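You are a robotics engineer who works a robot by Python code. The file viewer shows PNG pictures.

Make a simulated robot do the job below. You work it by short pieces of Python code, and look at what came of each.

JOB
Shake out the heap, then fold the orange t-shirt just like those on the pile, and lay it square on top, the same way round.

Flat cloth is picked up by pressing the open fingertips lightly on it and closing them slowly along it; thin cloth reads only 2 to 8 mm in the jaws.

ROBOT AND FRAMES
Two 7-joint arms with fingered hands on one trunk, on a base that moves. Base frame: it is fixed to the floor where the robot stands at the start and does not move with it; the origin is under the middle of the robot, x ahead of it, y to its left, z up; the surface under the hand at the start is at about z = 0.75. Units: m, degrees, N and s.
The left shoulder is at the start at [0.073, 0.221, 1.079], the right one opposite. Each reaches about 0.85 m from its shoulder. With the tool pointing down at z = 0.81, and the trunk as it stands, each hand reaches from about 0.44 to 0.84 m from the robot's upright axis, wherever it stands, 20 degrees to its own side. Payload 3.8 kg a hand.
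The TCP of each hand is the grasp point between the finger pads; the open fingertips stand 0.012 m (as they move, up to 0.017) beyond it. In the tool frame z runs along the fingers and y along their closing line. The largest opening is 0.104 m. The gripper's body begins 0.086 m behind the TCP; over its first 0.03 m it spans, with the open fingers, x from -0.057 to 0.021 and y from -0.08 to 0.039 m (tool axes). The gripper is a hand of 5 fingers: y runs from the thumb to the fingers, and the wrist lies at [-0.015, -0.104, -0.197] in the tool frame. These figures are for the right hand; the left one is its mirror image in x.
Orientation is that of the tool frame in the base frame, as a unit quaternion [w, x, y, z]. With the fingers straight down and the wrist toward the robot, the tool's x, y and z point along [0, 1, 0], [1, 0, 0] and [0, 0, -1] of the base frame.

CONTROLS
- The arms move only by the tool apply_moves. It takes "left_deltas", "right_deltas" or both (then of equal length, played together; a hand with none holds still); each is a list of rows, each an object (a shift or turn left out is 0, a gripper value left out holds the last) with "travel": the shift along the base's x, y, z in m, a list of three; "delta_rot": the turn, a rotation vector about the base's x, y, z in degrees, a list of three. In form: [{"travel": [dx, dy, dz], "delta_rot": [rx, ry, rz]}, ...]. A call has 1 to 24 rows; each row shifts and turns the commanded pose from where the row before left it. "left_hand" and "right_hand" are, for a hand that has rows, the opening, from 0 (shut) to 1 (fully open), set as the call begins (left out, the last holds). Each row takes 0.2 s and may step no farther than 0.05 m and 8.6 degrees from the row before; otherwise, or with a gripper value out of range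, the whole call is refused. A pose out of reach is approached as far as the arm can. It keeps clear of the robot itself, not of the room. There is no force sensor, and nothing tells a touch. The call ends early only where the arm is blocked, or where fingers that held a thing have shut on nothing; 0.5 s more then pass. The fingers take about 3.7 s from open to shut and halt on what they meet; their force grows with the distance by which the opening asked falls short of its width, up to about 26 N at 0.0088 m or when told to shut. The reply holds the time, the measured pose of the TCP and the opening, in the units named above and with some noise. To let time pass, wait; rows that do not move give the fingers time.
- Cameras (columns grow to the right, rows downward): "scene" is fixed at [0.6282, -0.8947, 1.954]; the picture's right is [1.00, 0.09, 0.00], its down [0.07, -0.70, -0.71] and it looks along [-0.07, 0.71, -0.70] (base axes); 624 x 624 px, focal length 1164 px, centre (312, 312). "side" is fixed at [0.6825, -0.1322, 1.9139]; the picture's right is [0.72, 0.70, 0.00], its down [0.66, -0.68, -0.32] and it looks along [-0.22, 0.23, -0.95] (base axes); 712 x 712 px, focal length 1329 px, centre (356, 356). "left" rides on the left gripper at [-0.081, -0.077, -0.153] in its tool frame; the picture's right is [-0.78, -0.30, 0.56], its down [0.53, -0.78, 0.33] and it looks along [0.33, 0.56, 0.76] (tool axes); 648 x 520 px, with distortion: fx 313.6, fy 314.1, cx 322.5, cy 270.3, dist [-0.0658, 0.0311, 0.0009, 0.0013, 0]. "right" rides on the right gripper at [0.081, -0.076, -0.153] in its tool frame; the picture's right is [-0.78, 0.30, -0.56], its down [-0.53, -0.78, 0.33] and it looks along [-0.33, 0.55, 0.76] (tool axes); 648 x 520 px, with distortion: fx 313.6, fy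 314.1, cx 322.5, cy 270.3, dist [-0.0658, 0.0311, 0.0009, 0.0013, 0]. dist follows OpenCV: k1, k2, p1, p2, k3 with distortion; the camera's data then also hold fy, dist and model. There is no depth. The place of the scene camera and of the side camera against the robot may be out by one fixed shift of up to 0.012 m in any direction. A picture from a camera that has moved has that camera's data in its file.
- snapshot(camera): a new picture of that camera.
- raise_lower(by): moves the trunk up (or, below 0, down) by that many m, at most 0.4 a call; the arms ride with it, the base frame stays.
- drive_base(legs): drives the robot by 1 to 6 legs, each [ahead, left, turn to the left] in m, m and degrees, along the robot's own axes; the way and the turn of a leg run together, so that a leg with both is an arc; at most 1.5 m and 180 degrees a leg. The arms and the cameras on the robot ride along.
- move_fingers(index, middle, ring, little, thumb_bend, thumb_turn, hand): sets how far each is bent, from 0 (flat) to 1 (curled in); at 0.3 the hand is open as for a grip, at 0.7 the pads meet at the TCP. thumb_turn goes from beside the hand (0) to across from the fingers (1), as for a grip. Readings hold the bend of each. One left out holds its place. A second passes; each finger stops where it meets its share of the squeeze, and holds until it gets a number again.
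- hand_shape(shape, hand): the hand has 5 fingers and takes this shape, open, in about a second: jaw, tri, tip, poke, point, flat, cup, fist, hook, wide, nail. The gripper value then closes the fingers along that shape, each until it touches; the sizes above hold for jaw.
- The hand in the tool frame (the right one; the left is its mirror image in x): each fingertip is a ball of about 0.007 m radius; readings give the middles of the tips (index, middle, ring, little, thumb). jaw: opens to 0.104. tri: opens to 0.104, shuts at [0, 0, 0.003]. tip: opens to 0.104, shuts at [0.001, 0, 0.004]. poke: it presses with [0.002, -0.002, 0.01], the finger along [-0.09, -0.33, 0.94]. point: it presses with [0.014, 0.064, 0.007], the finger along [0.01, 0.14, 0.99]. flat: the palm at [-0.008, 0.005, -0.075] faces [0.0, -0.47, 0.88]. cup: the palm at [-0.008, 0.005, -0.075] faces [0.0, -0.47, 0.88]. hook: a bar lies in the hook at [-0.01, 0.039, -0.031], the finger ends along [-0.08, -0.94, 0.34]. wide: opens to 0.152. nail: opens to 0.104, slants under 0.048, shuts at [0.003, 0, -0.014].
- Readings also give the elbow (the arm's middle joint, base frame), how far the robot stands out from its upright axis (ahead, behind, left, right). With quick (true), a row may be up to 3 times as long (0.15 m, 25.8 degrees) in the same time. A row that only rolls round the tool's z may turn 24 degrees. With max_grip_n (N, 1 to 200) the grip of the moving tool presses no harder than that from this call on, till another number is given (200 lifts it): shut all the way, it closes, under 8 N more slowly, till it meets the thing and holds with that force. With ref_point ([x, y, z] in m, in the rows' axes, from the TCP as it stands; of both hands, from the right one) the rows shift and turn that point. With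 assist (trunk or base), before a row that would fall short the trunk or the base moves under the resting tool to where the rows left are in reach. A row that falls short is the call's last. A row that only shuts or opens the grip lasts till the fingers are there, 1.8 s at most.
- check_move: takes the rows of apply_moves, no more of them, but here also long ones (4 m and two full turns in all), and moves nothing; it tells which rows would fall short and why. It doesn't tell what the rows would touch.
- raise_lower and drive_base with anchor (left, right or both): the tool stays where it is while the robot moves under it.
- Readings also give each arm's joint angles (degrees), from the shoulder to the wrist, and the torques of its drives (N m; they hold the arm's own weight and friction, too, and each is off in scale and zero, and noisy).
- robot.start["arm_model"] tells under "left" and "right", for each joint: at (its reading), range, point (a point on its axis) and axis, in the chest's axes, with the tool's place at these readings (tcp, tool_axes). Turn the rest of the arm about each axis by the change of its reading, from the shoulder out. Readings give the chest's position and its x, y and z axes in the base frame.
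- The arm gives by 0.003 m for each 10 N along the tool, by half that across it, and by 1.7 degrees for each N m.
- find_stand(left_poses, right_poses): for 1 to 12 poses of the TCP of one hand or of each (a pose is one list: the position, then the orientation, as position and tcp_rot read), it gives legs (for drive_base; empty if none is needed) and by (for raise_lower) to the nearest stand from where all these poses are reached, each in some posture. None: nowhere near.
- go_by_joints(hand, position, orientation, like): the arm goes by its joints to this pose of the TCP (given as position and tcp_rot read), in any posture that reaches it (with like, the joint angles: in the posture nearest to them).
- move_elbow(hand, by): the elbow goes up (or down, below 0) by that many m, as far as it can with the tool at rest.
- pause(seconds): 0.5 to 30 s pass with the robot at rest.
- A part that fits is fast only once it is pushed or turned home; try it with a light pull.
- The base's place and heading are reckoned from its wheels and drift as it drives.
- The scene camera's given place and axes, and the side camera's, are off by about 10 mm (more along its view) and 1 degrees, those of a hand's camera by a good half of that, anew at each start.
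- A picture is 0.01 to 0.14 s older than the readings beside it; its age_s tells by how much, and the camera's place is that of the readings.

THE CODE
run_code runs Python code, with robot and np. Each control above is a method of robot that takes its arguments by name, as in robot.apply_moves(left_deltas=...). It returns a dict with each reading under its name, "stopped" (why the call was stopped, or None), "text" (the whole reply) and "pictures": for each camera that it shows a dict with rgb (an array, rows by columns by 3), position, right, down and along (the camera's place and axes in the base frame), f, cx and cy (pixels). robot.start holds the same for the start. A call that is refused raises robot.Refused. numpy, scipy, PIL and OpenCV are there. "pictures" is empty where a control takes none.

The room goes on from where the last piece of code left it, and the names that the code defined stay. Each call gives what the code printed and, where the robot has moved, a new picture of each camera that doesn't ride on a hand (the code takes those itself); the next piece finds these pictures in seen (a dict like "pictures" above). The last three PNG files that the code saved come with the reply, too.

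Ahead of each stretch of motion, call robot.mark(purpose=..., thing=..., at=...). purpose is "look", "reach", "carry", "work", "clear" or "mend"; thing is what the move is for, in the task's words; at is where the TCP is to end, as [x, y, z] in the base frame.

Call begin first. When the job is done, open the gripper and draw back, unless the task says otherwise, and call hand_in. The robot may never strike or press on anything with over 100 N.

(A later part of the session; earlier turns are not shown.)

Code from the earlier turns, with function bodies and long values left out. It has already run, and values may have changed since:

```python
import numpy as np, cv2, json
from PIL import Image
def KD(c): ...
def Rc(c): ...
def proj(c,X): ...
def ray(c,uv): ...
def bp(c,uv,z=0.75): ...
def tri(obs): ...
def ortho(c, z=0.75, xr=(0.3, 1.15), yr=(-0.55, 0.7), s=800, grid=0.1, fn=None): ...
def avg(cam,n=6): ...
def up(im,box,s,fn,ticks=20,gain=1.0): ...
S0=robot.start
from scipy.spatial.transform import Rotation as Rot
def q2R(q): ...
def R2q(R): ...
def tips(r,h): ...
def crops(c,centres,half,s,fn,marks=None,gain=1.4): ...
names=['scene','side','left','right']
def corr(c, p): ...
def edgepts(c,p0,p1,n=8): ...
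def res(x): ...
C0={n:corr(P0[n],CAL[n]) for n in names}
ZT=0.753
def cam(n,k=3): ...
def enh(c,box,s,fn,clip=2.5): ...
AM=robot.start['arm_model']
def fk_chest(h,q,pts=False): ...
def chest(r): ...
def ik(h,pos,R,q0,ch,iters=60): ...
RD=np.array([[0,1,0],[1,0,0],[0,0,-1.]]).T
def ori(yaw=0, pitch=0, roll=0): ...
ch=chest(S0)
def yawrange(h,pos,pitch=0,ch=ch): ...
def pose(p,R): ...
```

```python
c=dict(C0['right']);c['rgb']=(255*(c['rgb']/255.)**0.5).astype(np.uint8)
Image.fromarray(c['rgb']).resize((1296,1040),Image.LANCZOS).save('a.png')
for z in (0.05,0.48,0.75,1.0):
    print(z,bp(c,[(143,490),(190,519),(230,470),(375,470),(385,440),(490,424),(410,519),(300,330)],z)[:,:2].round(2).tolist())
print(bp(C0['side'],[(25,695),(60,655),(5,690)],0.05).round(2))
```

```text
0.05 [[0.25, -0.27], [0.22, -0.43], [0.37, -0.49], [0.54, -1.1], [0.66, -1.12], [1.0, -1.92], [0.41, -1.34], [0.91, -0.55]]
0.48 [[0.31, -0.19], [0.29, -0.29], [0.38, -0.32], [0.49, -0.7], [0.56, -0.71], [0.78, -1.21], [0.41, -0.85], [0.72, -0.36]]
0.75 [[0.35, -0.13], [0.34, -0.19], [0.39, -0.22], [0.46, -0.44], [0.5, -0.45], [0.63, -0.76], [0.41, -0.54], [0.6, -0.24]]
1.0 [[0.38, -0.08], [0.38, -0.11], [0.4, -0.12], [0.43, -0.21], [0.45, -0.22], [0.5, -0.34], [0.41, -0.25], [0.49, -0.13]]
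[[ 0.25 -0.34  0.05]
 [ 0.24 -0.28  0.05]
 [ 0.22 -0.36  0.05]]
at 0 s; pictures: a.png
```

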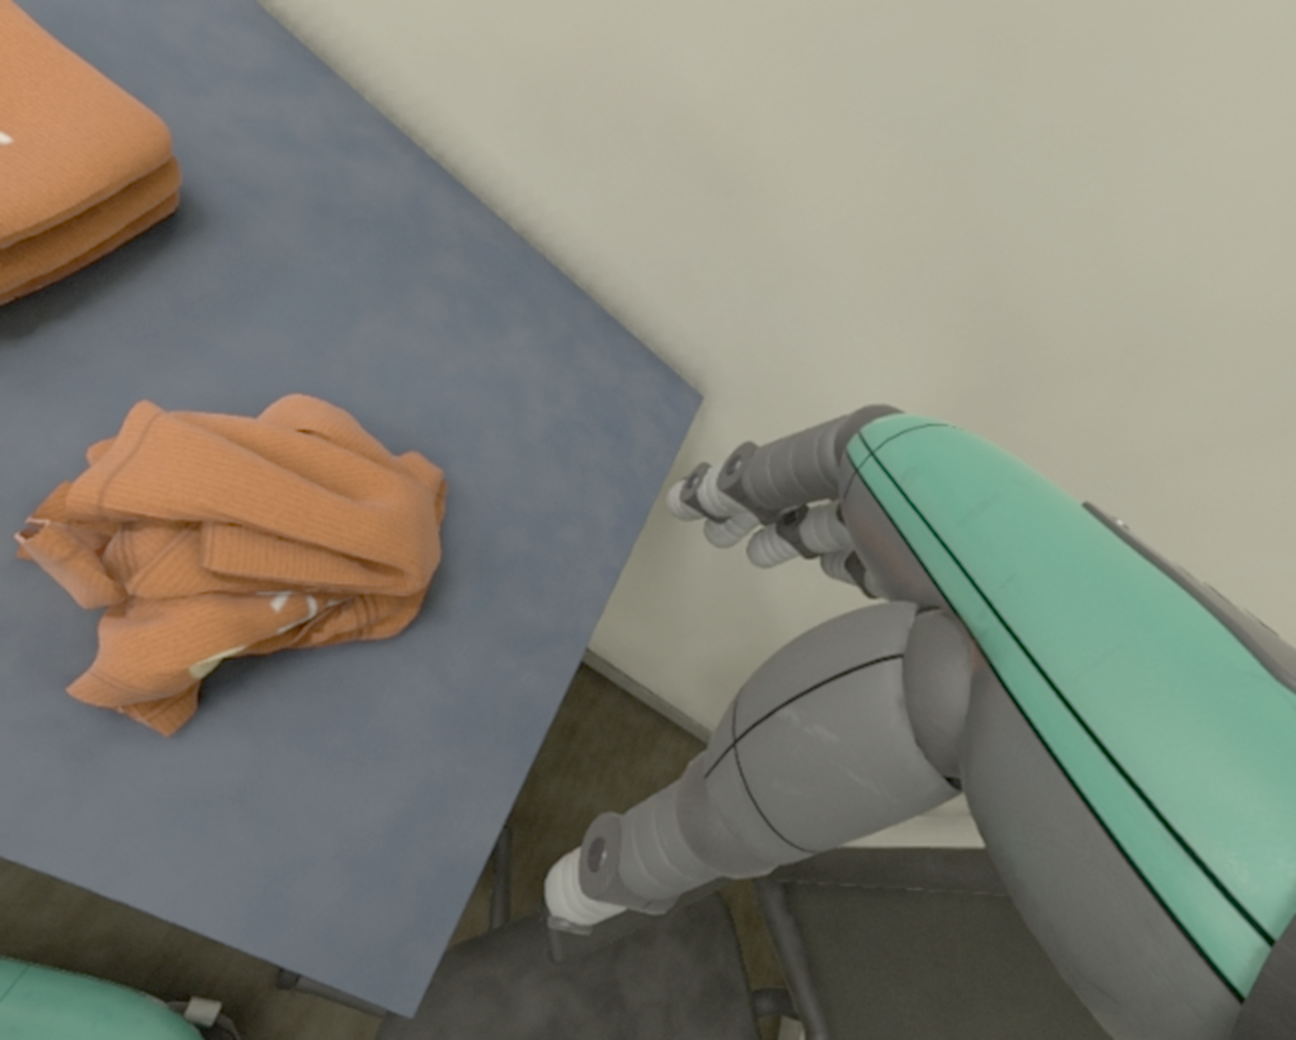

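```python
from scipy.spatial.transform import Slerp
from scipy.interpolate import PchipInterpolator
LAST=robot.start
CMD={h:[np.array(LAST[h+'_position']),q2R(LAST[h+'_tcp_rot'])] for h in ('left','right')}
def sync(r=None):
    r=r or LAST
    for h in ('left','right'): CMD[h]=[np.array(r[h+'_position']),q2R(r[h+'_tcp_rot'])]
def path(h,wps,ts,u):
    Pp=np.array([CMD[h][0]]+[w[0] for w in wps],float)
    Rs=[CMD[h][1]]
    for w in wps: Rs.append(Rs[-1] if w[1] is None else w[1])
    p=PchipInterpolator(ts,Pp)(u) if len(ts)>2 else Pp[0]+np.outer(u,Pp[1]-Pp[0])
    return p,Slerp(ts,Rot.from_matrix(np.array(Rs)))(u)
def plan(L=None,R=None,step=0.04,rstep=7.5,n=None,ease=True):
    W={h:w for h,w in (('left',L),('right',R)) if w}
    m=len(next(iter(W.values())));seg=np.zeros(m)
    for h,w in W.items():
        p0,R0=CMD[h]
        for i,(p,Rm) in enumerate(w):
            Rm=R0 if Rm is None else Rm
            seg[i]=max(seg[i],np.linalg.norm(np.array(p)-p0)/step,np.degrees(Rot.from_matrix(Rm@R0.T).magnitude())/rstep,1e-3);p0,R0=np.array(p,float),Rm
    ts=np.r_[0,np.cumsum(seg)]/seg.sum();N=n or max(1,int(np.ceil(seg.sum())))
    while True:
        u=np.linspace(0,1,N+1)
        if ease and N>=4: u=0.7*u+0.3*(1-np.cos(np.pi*u))/2
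        u=np.clip(u,0,ts[-1]);out={};ok=True
        for h,w in W.items():
            p,Rr=path(h,w,ts,u);dp=np.diff(p,axis=0);dr=np.degrees((Rr[1:]*Rr[:-1].inv()).as_rotvec())
            if np.linalg.norm(dp,axis=1).max()>0.0495 or np.linalg.norm(dr,axis=1).max()>8.5: ok=False
            out[h]=([{'travel':[float(v) for v in a],'delta_rot':[float(v) for v in b]} for a,b in zip(dp,dr)],p,Rr)
        if ok: return out
        N+=1
def show(r):
    s=f"t={r['time']} stop={r['stopped']}"
    for h in ('left','right'):
        e=np.degrees(Rot.from_matrix(q2R(r[h+'_tcp_rot'])@CMD[h][1].T).magnitude())
        s+=f"\n {h}: {r[h+'_position']} err {(1000*(np.array(r[h+'_position'])-CMD[h][0])).round(1)} {e:.1f}deg gap {r[h+'_finger_gap']} bend {r[h+'_bend']} elbow {r[h+'_elbow']}\n    q {r[h+'_joint angles']} tq {r[h+'_joint torques']}"
    print(s)
def chk(L=None,R=None,**k):
    o=plan(L,R,**k);N=len(next(iter(o.values()))[0])
    if N>24:
        o={h:([{'travel':(v[1][min(i+2,N)]-v[1][i]).tolist(),'delta_rot':np.degrees((v[2][min(i+2,N)]*v[2][i].inv()).as_rotvec()).tolist()} for i in range(0,N,2)],) for h,v in o.items()}
    r=robot.check_move(**{h+'_deltas':v[0] for h,v in o.items()});print(N,'rows:',r['text']);return r
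def go(L=None,R=None,lg=None,rg=None,quiet=False,kw={},**k):
    global LAST
    o=plan(L,R,**k);N=len(next(iter(o.values()))[0])
    nch=int(np.ceil(N/24));cuts=np.linspace(0,N,nch+1).round().astype(int)
    for a,b in zip(cuts[:-1],cuts[1:]):
        args={h+'_deltas':v[0][a:b] for h,v in o.items()}
        if lg is not None: args['left_hand']=float(lg)
        if rg is not None: args['right_hand']=float(rg)
        r=robot.apply_moves(**args,**kw);LAST=r
        for h,v in o.items(): CMD[h]=[v[1][b],v[2][int(b)].as_matrix()]
        if r['stopped']:
            print('STOPPED',r['text']);sync(r);raise RuntimeError('stopped')
    if not quiet: show(r)
    return r
for yaw in (-20,-45,-70):
    print(yaw);chk(L=[([0.64,-0.06,0.87],ori(yaw)),([0.64,-0.06,0.767],None)])
for yaw in (45,80):
    print(yaw);chk(R=[([0.435,0.008,0.87],ori(yaw)),([0.435,0.008,0.767],None)])
```

```text
-20
15 rows: every row is in reach
left fingertips at the last pose, as now bent (base frame): [[0.692, -0.086, 0.764], [0.699, -0.07, 0.763], [0.705, -0.055, 0.767], [0.708, -0.039, 0.786], [0.584, -0.04, 0.765]]
-45
15 rows: every row is in reach
left fingertips at the last pose, as now bent (base frame): [[0.676, -0.105, 0.764], [0.689, -0.094, 0.763], [0.701, -0.084, 0.767], [0.71, -0.07, 0.786], [0.598, -0.018, 0.765]]
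-70
15 rows: every row is in reach
left fingertips at the last pose, as now bent (base frame): [[0.654, -0.117, 0.764], [0.67, -0.112, 0.763], [0.686, -0.107, 0.767], [0.7, -0.099, 0.786], [0.62, -0.005, 0.765]]
45
9 rows: every row is in reach
right fingertips at the last pose, as now bent (base frame): [[0.471, 0.053, 0.764], [0.484, 0.042, 0.763], [0.496, 0.03, 0.767], [0.505, 0.018, 0.786], [0.393, -0.034, 0.765]]
80
14 rows: every row is in reach
right fingertips at the last pose, as now bent (base frame): [[0.439, 0.066, 0.764], [0.456, 0.064, 0.763], [0.473, 0.061, 0.767], [0.487, 0.057, 0.786], [0.425, -0.05, 0.765]]
at 0 s; pictures: scene, side
```

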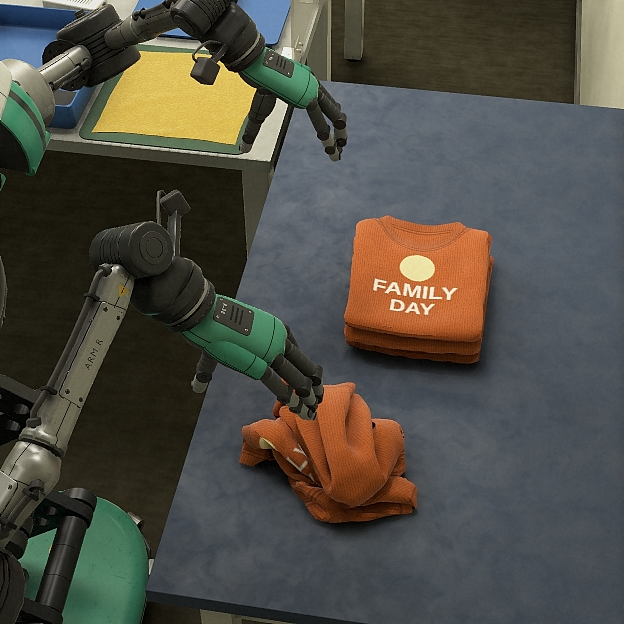

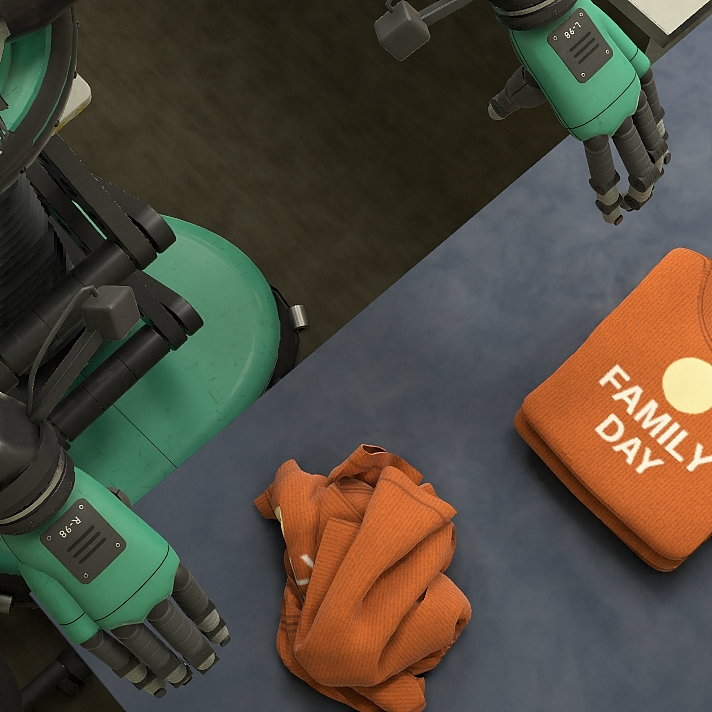

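```python
Lw=[([0.60,0.05,0.95],ori(-45)),([0.643,-0.058,0.86],ori(-68))]
Rw=[([0.43,-0.07,0.93],ori(50)),([0.432,0.006,0.85],ori(78))]
chk(Lw,Rw)
robot.mark(purpose='reach',thing='orange t-shirt (sleeve and collar in the heap)',at=[0.643,-0.058,0.768])
go(Lw,Rw,lg=0.62,rg=0.85)
C1={n:cam(n) for n in names}
Image.fromarray(C1['left']['rgb']).resize((1296,1040),Image.LANCZOS).save('a.png')
Image.fromarray(C1['right']['rgb']).resize((1296,1040),Image.LANCZOS).save('b.png')
print(LAST['chest position'],LAST['chest axes'],LAST['left_fingertips'],LAST['right_fingertips'])
```

```text
11 rows: every row is in reach
left fingertips at the last pose, as now bent (base frame): [[0.659, -0.114, 0.857], [0.675, -0.109, 0.856], [0.69, -0.104, 0.86], [0.704, -0.095, 0.879], [0.621, -0.004, 0.858]]
right fingertips at the last pose, as now bent (base frame): [[0.438, 0.064, 0.847], [0.455, 0.062, 0.846], [0.471, 0.058, 0.85], [0.486, 0.053, 0.869], [0.419, -0.052, 0.848]]
t=2.9 stop=None
 left: [0.6426, -0.0586, 0.8601] err [-0.4 -0.6  0.1] 0.3deg gap 0.067 bend [0.45, 0.45, 0.45, 0.46, 0.44, 0.99] elbow [0.351, 0.2229, 0.9862]
    q [80.3, 4.8, -49.4, 56.9, 67.4, -73.8, -30.6] tq [15.29, -1.12, 6.13, 4.76, 0.22, 0.65, 0.06]
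 right: [0.4314, 0.0066, 0.8501] err [-0.6  0.6  0.1] 0.3deg gap 0.0878 bend [0.36, 0.36, 0.36, 0.36, 0.37, 0.98] elbow [0.298, -0.401, 1.0234]
    q [87.3, 43.6, -79.2, 117.5, 83.9, -58.5, -6.3] tq [14.01, -0.46, 7.74, 1.4, 0.05, 0.91, -0.05]
[0.034, 0.0, 1.0882] [[0.9754, 0.0, -0.2203], [0.0, 1.0, 0.0], [0.2203, 0.0, 0.9754]] [[-0.006, 0.0387, 0.004], [0.0113, 0.0393, 0.0039], [0.0271, 0.0395, -0.0002], [0.0423, 0.042, -0.013], [-0.0006, -0.0398, 0.0036]] [[0.0056, 0.051, 0.0042], [-0.0106, 0.0511, 0.0044], [-0.0272, 0.0516, -0.0004], [-0.0434, 0.052, -0.0157], [0.0002, -0.052, 0.003]]
at 3 s; pictures: scene, side, a.png, b.png
```

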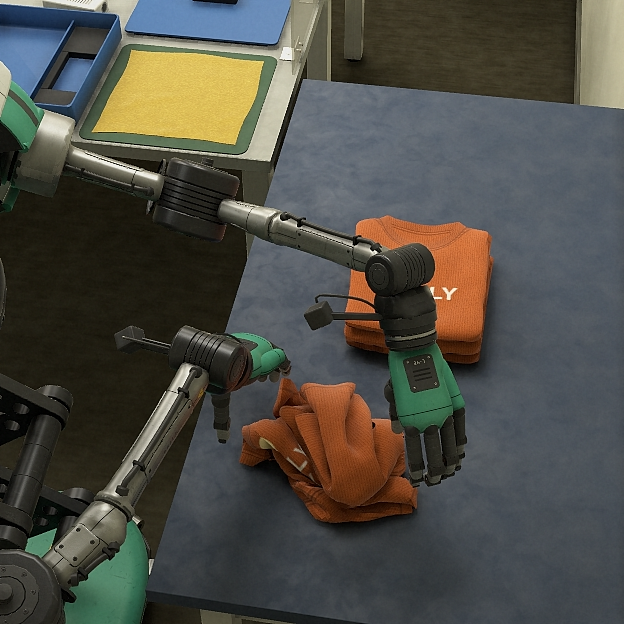

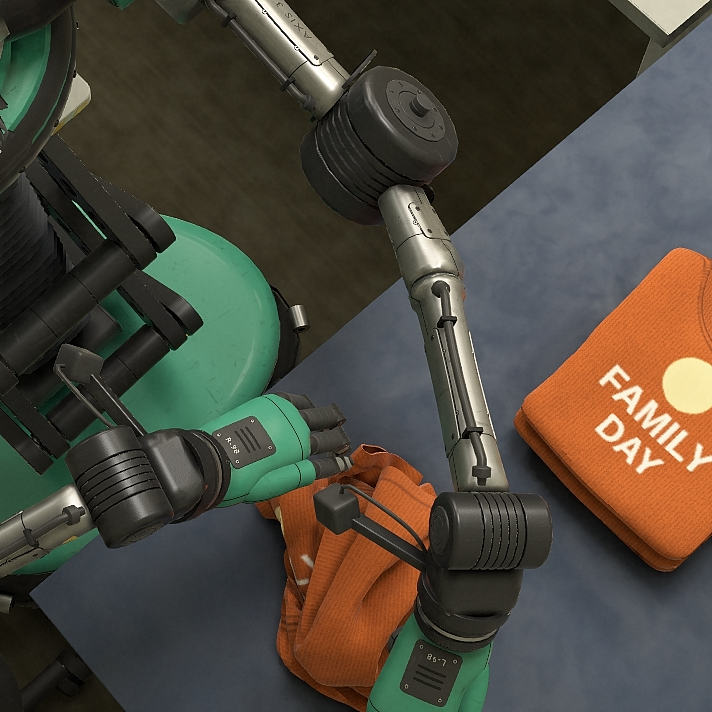

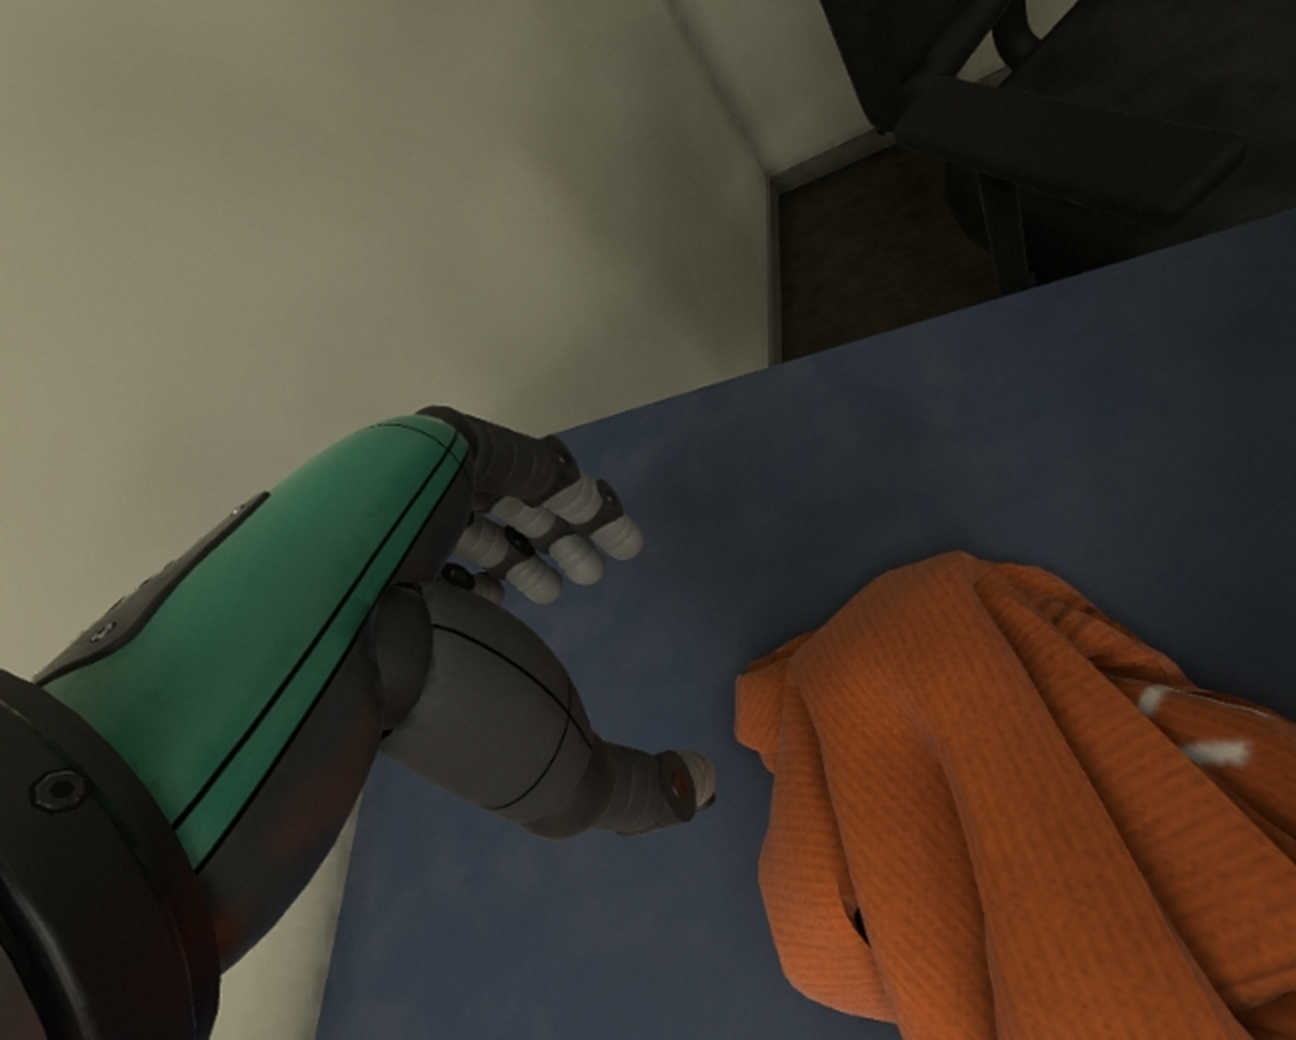

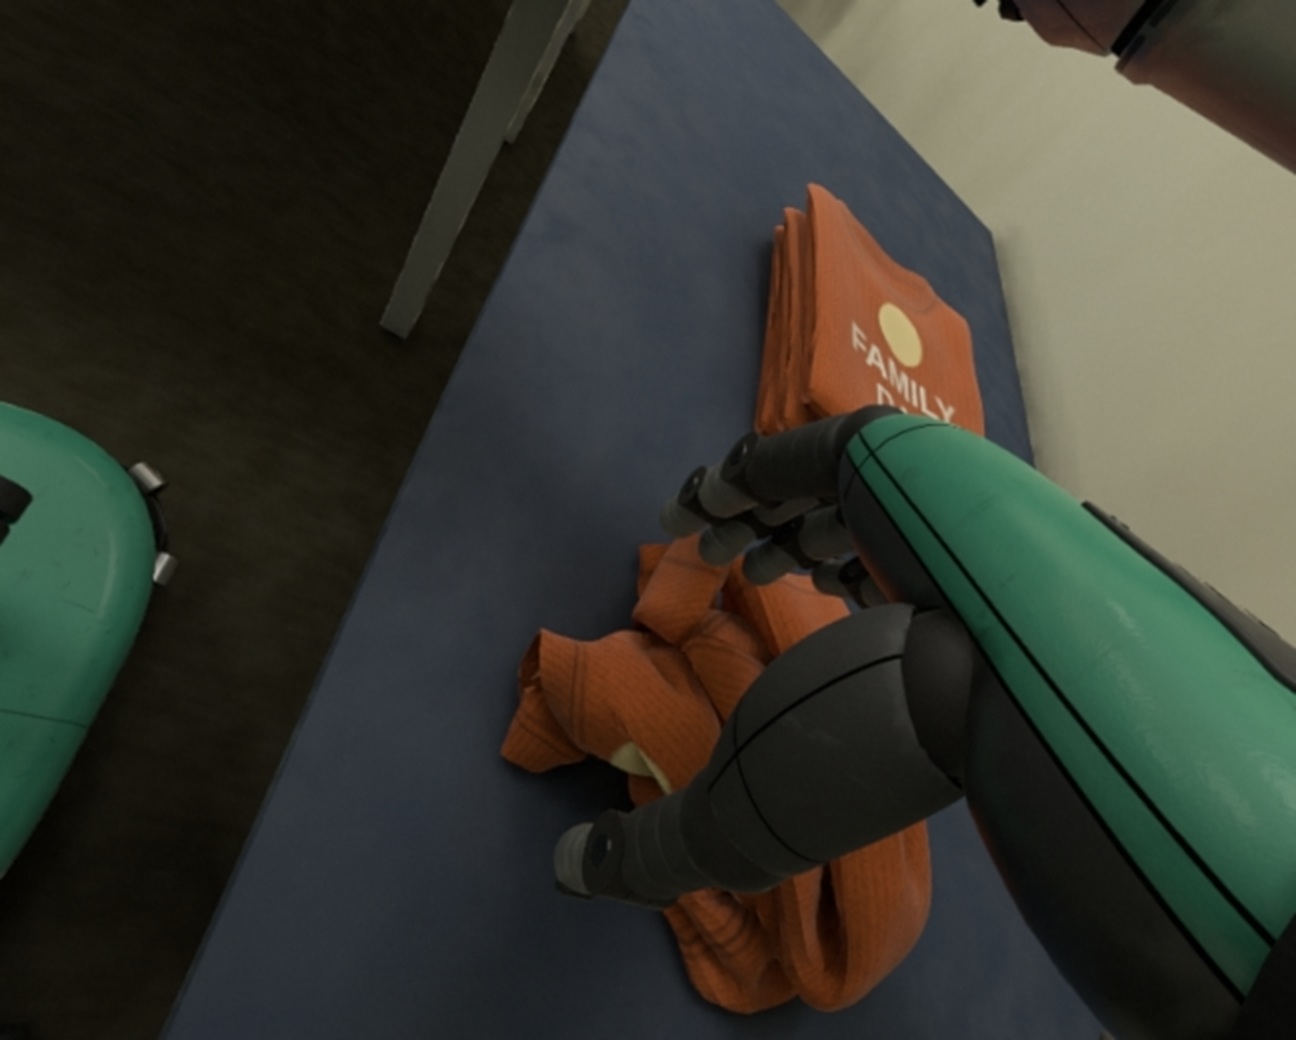

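```python
def mark(c,X,col=(0,255,0)):
    im=c['rgb'].copy()
    for u in proj(c,X): cv2.circle(im,(int(round(u[0])),int(round(u[1]))),1,col,-1)
    return im
up(mark(C1['right'],[[0.4312,-0.0133,0.7596],[0.4307,0.0349,0.7717]]),(235,255,385,405),6,'a.png',gain=2.2)
up(mark(C1['left'],[[0.6567,-0.034,0.764],[0.657,-0.0617,0.7566]]),(350,260,500,410),6,'b.png',gain=2.2)
up(C1['right']['rgb'],(365,80,505,230),6,'c.png',gain=2.0)
print(tri([(C1['right'],(250.5,376)),(C0['right'],(83.5,367)),(C0['side'],(253.5,501))]))
print(tri([(C1['right'],(270.5,314.5)),(C0['right'],(32.5,344.5)),(C0['side'],(292,458.5))]))
print(tri([(C1['right'],(449.5,166.5)),(C0['left'],(355.7,253.5)),(C0['side'],(689.5,385))]))
print(bp(C1['right'],[(82,519),(205,238),(315,2),(495,116)],ZT), bp(C1['left'],[(290,213),(645,105),(158,519)],ZT))
```

```text
(array([ 0.4304379 , -0.01262802,  0.75365791]), [0.0008, 0.001, 0.0006])
(array([0.43055918, 0.03572527, 0.76748053]), [0.0003, 0.0006, 0.0004])
(array([0.63838505, 0.31459649, 0.80828801]), [0.0031, 0.0019, 0.0013])
[[ 0.35317775 -0.10288847  0.753     ]
 [ 0.36475011  0.08591629  0.753     ]
 [ 0.39509018  0.57802267  0.753     ]
 [ 0.97860447  0.81191721  0.753     ]] [[ 0.76309001 -0.23558676  0.753     ]
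 [ 0.43464906 -0.21339318  0.753     ]
 [ 0.94018963  0.11802438  0.753     ]]
at 3 s; pictures: a.png, b.png, c.png
```

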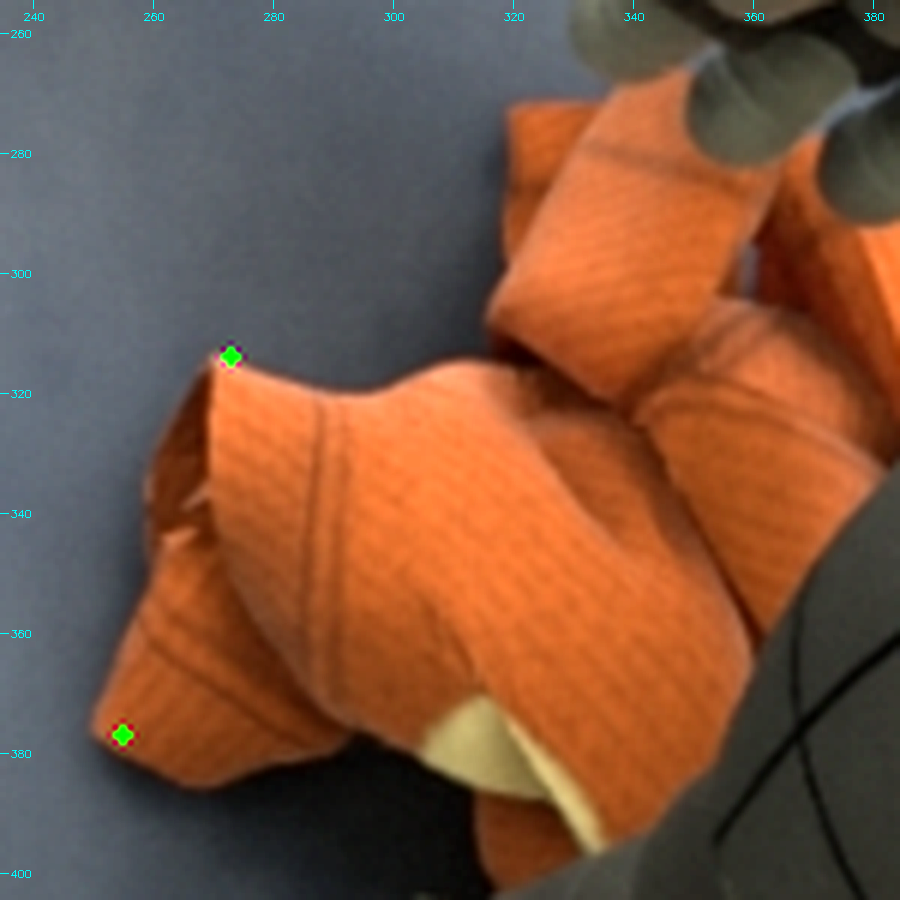

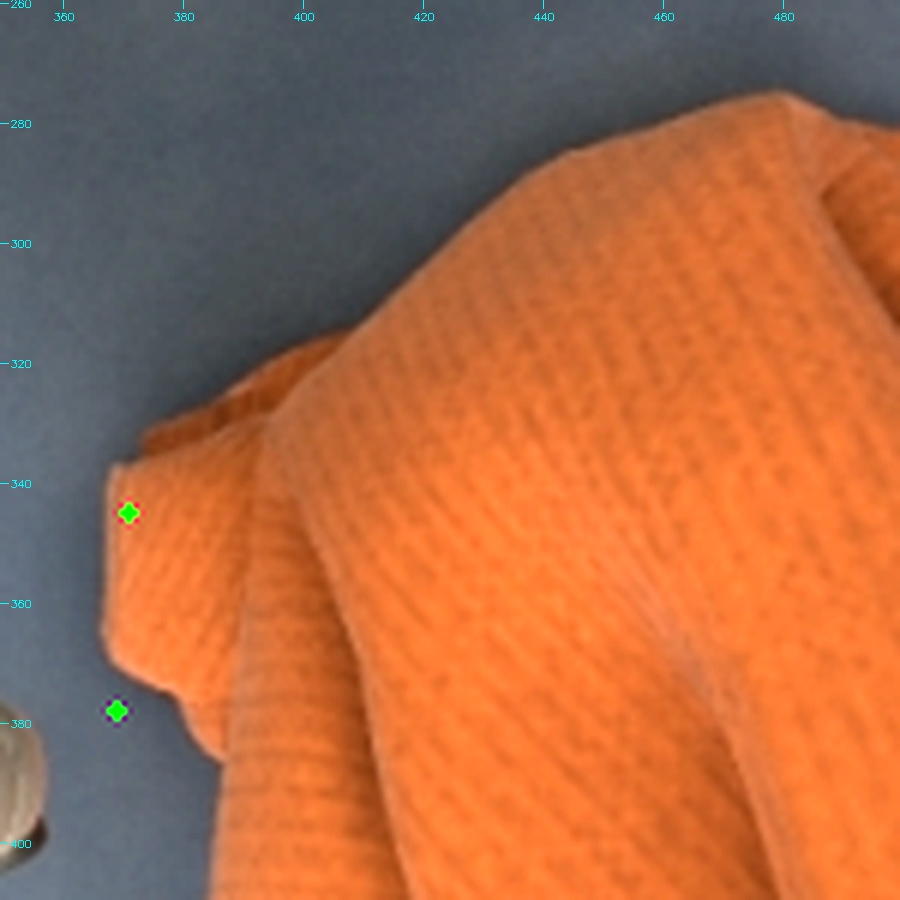

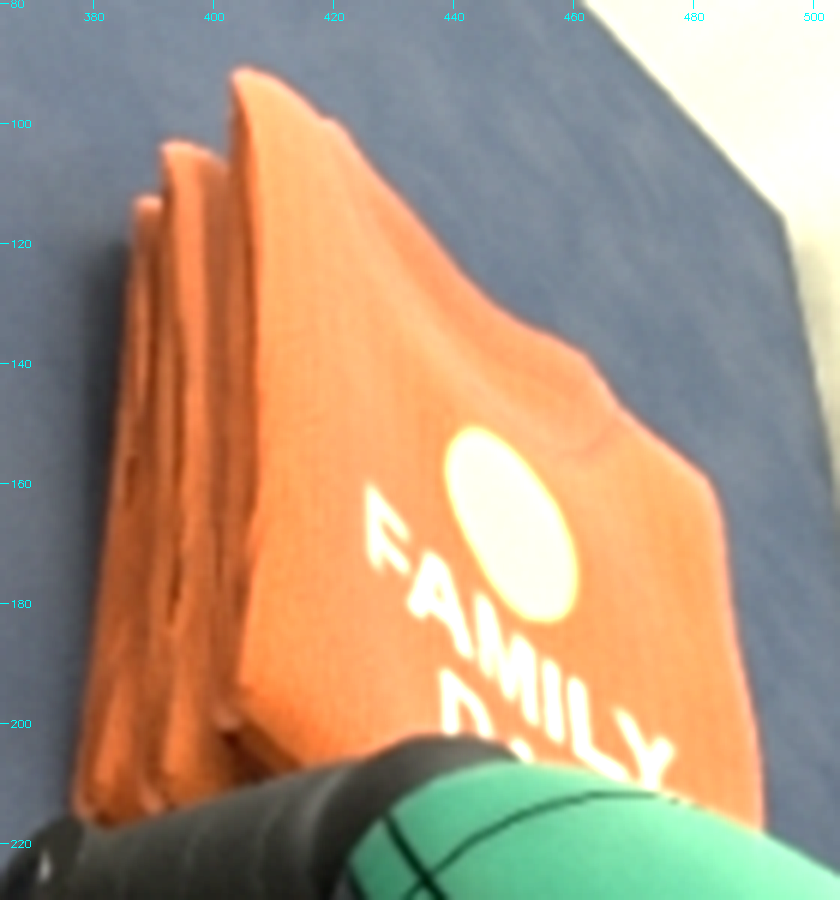

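```python
ZT=0.751
go([([0.642,-0.068,0.80],ori(-70)),([0.642,-0.069,0.772],None)],[([0.441,0.009,0.80],ori(80)),([0.442,0.009,0.772],None)],lg=0.53,rg=0.8,step=0.025)
go([([0.642,-0.069,0.7645],None)],[([0.442,0.009,0.7645],None)],n=2)
print(tips(LAST,'left').round(4),tips(LAST,'right').round(4))
def hands(s=1.6,gain=1.6,box=(150,130,520,500)):
    global CH
    CH={h:cam(h) for h in ('left','right')}
    up(CH['left']['rgb'],box,s*1.5,'a.png',gain=gain);up(CH['right']['rgb'],box,s*1.5,'b.png',gain=gain)
hands()
```

```text
t=4.2 stop=None
 left: [0.6419, -0.0695, 0.7719] err [-0.1 -0.5 -0.1] 0.2deg gap 0.0545 bend [0.49, 0.49, 0.49, 0.49, 0.49, 1.0] elbow [0.339, 0.2049, 0.9569]
    q [74.3, 1.4, -50.6, 49.2, 65.9, -65.9, -38.5] tq [15.23, -2.33, 4.94, 5.21, 0.32, 0.53, 0.04]
 right: [0.4418, 0.0094, 0.7716] err [-0.2  0.4 -0.4] 0.3deg gap 0.0855 bend [0.38, 0.38, 0.38, 0.39, 0.37, 0.98] elbow [0.2948, -0.3911, 0.9889]
    q [79.7, 41.0, -83.0, 110.6, 79.6, -52.4, -14.4] tq [14.92, -0.54, 8.09, 1.8, 0.17, 0.67, -0.11]
t=5.2 stop=None
 left: [0.6417, -0.07, 0.7675] err [-0.3 -1.   3. ] 0.2deg gap 0.0553 bend [0.49, 0.49, 0.49, 0.49, 0.48, 1.0] elbow [0.3379, 0.204, 0.9559]
    q [74.0, 1.1, -50.7, 48.5, 65.8, -65.4, -39.0] tq [12.49, -1.32, 3.51, 3.78, -0.01, 0.22, -0.02]
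 right: [0.4416, 0.0094, 0.7647] err [-0.4  0.4  0.2] 0.3deg gap 0.0855 bend [0.38, 0.38, 0.38, 0.39, 0.37, 0.98] elbow [0.294, -0.3901, 0.986]
    q [78.9, 40.9, -83.3, 110.1, 79.1, -51.7, -14.9] tq [14.3, 0.8, 7.35, 1.88, 0.14, 0.75, -0.02]
[[ 0.6477 -0.104   0.7636]
 [ 0.6648 -0.1002  0.7633]
 [ 0.6785 -0.0934  0.7671]
 [ 0.6938 -0.0902  0.7798]
 [ 0.6308 -0.0354  0.765 ]] [[ 0.444   0.0589  0.7603]
 [ 0.4608  0.0564  0.7607]
 [ 0.4755  0.0537  0.7642]
 [ 0.4915  0.0517  0.7795]
 [ 0.4335 -0.0397  0.7617]]
at 5 s; pictures: scene, side, a.png, b.png
```

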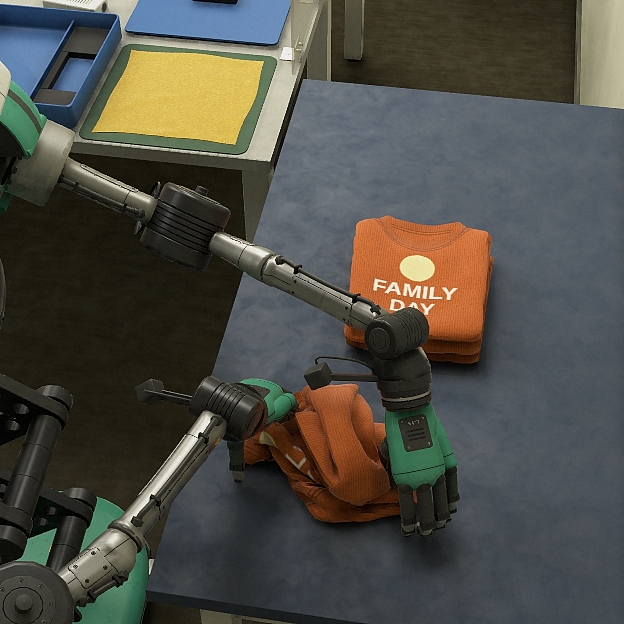

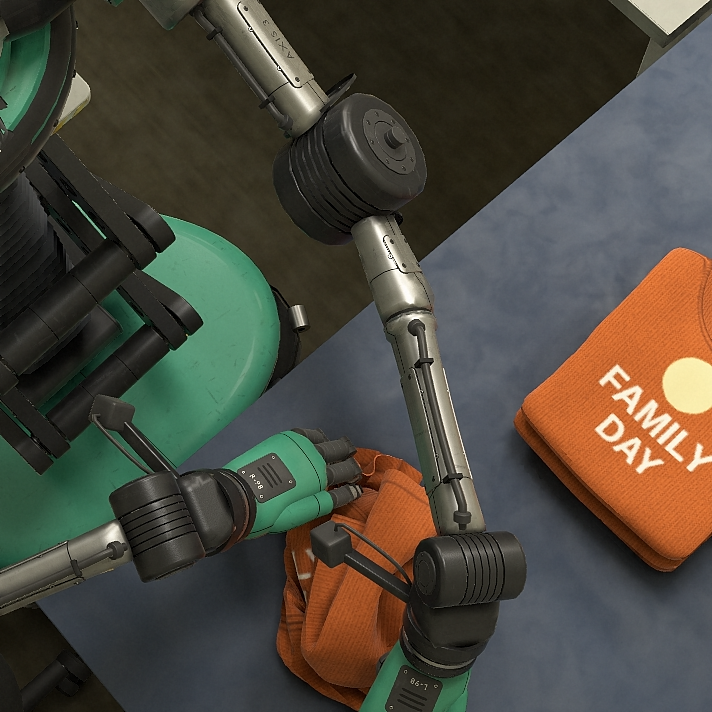

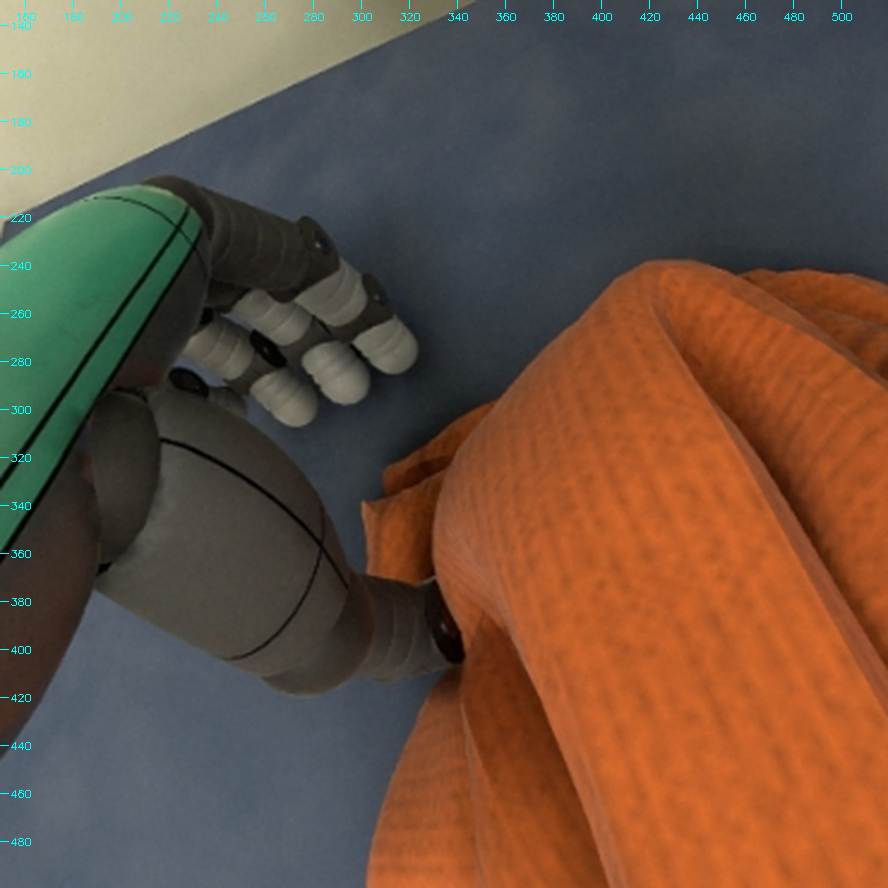

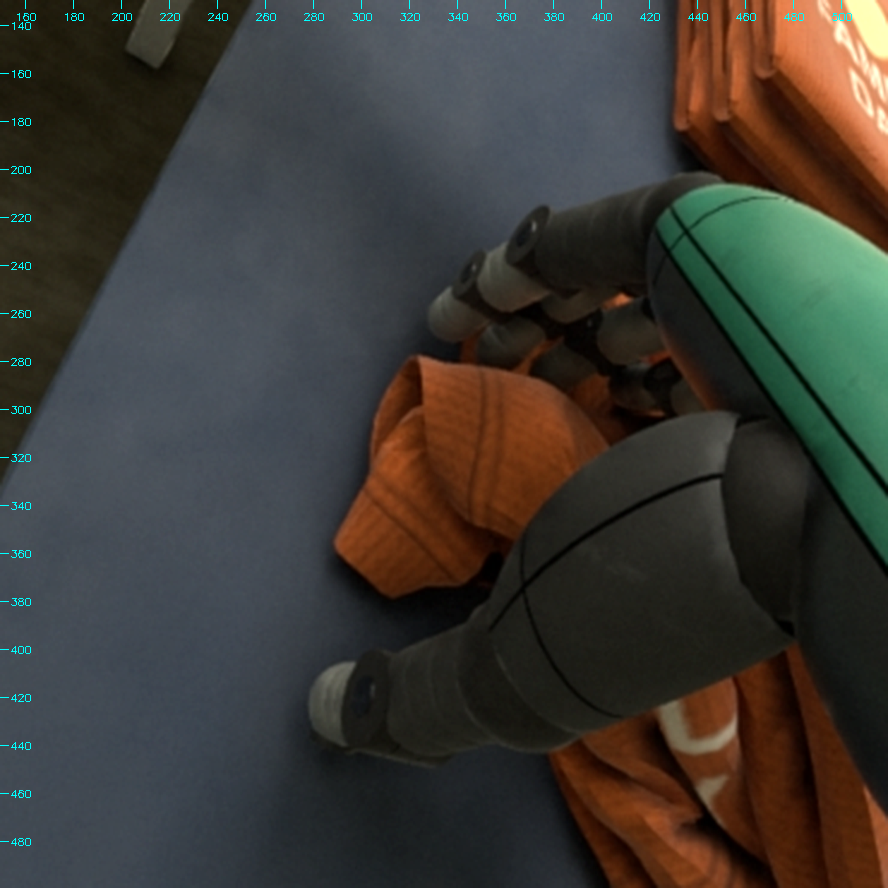

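```python
Z={'travel':[0,0,0],'delta_rot':[0,0,0]}
def grip(lg=None,rg=None,n=2,**kw):
    global LAST
    a={}
    if lg is not None: a.update(left_deltas=[Z]*n,left_hand=float(lg))
    if rg is not None: a.update(right_deltas=[Z]*n,right_hand=float(rg))
    LAST=robot.apply_moves(**a,**kw);show(LAST);return LAST
r=grip(0,0,n=8)
print(r['text'])
hands()
```

```text
t=10.1 stop=None
 left: [0.6422, -0.0698, 0.7681] err [ 0.2 -0.8  3.6] 0.3deg gap 0.0 bend [0.7, 0.71, 0.72, 0.72, 0.67, 1.0] elbow [0.3379, 0.204, 0.9559]
    q [74.0, 1.1, -50.6, 48.6, 65.8, -65.4, -39.1] tq [11.98, -1.99, 3.38, 3.73, 0.15, 0.06, 0.0]
 right: [0.4417, 0.0094, 0.7652] err [-0.3  0.4  0.7] 0.4deg gap 0.0 bend [0.7, 0.71, 0.72, 0.48, 0.66, 1.0] elbow [0.294, -0.3901, 0.986]
    q [79.0, 40.8, -83.3, 110.1, 79.1, -51.8, -14.8] tq [13.79, -0.07, 6.94, 1.78, 0.18, 0.6, -0.09]
time: 10.1
left_position: [0.6422, -0.0698, 0.7681]
left_tcp_rot: [0.002, 0.984, 0.175, 0.001]
left_finger_gap: 0.0
left_shape: jaw
left_bend: [0.7, 0.71, 0.72, 0.72, 0.67, 1.0]
left_fingertips: [[-0.006, 0.0012, 0.0041], [0.0071, 0.0012, 0.0042], [0.0281, -0.0002, 0.0009], [0.043, 0.0013, -0.0126], [0.0002, -0.0137, 0.0034]]
left_joint angles: [74.0, 1.1, -50.6, 48.6, 65.8, -65.4, -39.1]
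left_joint torques: [11.98, -1.99, 3.38, 3.73, 0.15, 0.06, 0.0]
left_elbow: [0.3379, 0.204, 0.9559]
right_position: [0.4417, 0.0094, 0.7652]
right_tcp_rot: [-0.001, 0.085, 0.996, -0.002]
right_finger_gap: 0.0
right_shape: jaw
right_bend: [0.7, 0.71, 0.72, 0.48, 0.66, 1.0]
right_fingertips: [[0.0058, 0.0005, 0.0039], [-0.0071, 0.0018, 0.0047], [-0.027, 0.0004, 0.0006], [-0.0432, 0.038, -0.0123], [0.0014, -0.0144, 0.002]]
right_joint angles: [79.0, 40.8, -83.3, 110.1, 79.1, -51.8, -14.8]
right_joint torques: [13.79, -0.07, 6.94, 1.78, 0.18, 0.6, -0.09]
right_elbow: [0.294, -0.3901, 0.986]
left joints allow a turn about the tool's z of: [10.0, -100.0]
right joints allow a turn about the tool's z of: [160.0, -90.0]
trunk travel left (down, up): [-0.165, 0.292]
robot x, y, heading: [0.0033, 0.0049, 0.0]
stands out: [0.71, 0.32, 0.3, 0.46]
chest position: [0.0338, 0.0001, 1.0882]
chest axes: [[0.9755, 0.0, -0.2201], [0.0, 1.0, -0.0001], [0.2201, 0.0001, 0.9755]]
at 11 s; pictures: scene, side, a.png, b.png
```

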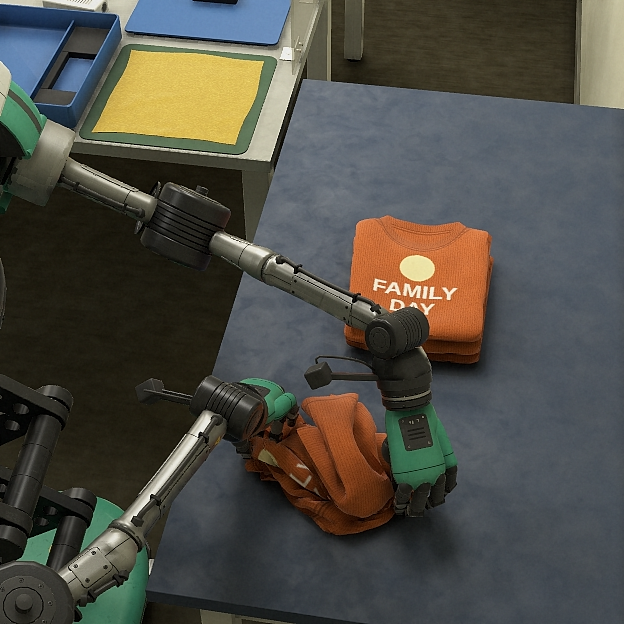

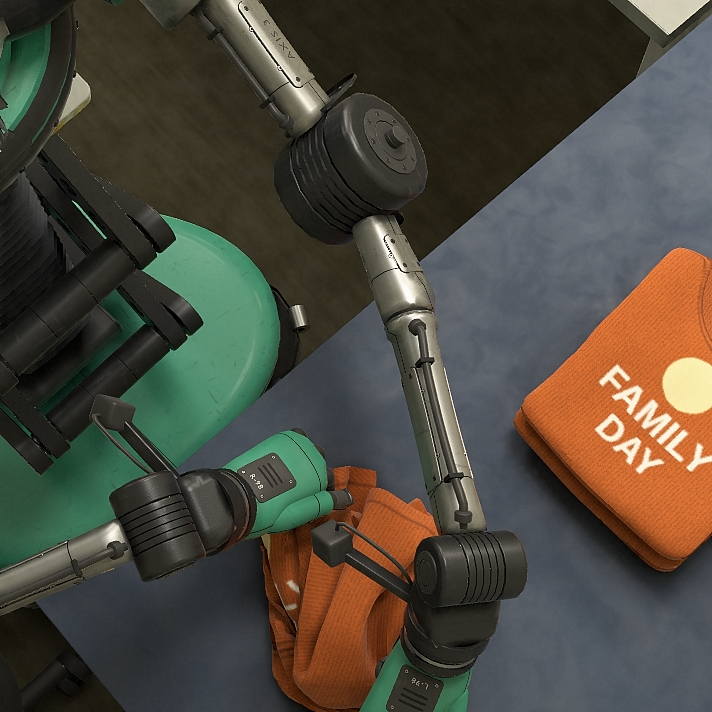

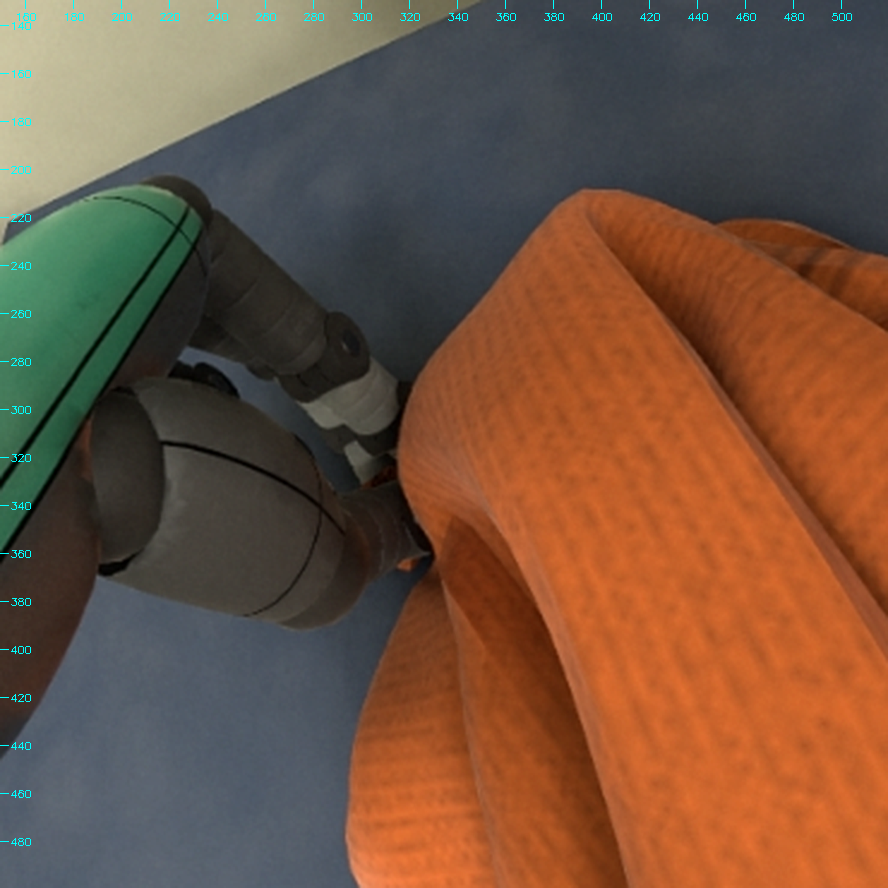

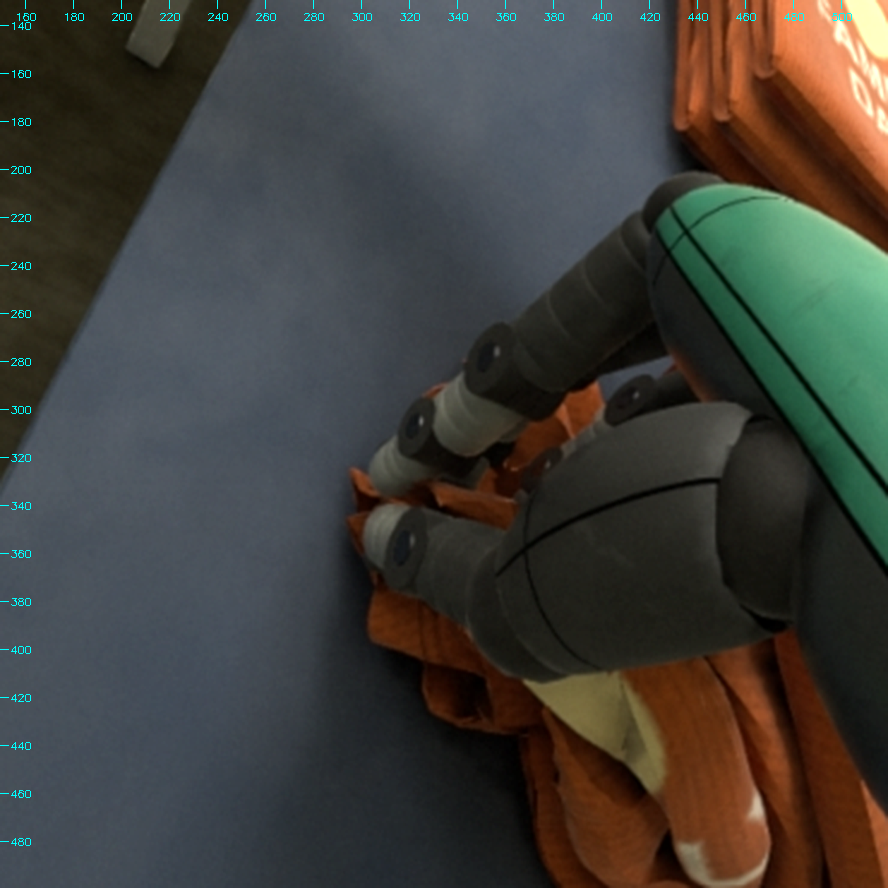

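```python
robot.mark(purpose='work',thing='orange t-shirt (lift the heap to shake it out)',at=[0.62,0.12,1.25])
go([([0.642,-0.066,0.81],None),([0.645,-0.03,0.92],ori(-55,10))],[([0.443,0.007,0.81],None),([0.455,-0.03,0.92],ori(62,10))],step=0.025)
hands(s=1.2,box=(50,80,600,520))
```

```text
t=13.1 stop=None
 left: [0.6448, -0.0299, 0.9204] err [-0.2  0.1  0.4] 0.3deg gap 0.0 bend [0.7, 0.71, 0.72, 0.72, 0.67, 1.0] elbow [0.3389, 0.2778, 0.9689]
    q [76.2, 15.3, -45.0, 77.1, 62.8, -69.9, -12.3] tq [15.1, -1.29, 6.61, 4.18, 0.02, 0.8, 0.07]
 right: [0.4546, -0.0297, 0.92] err [-0.4  0.3  0. ] 0.2deg gap 0.0 bend [0.71, 0.71, 0.72, 0.48, 0.66, 1.0] elbow [0.2561, -0.448, 1.043]
    q [88.8, 56.2, -72.1, 125.8, 81.6, -52.6, 7.7] tq [12.83, -0.17, 7.84, -0.16, 0.04, 0.9, -0.09]
at 14 s; pictures: scene, side, a.png, b.png
```

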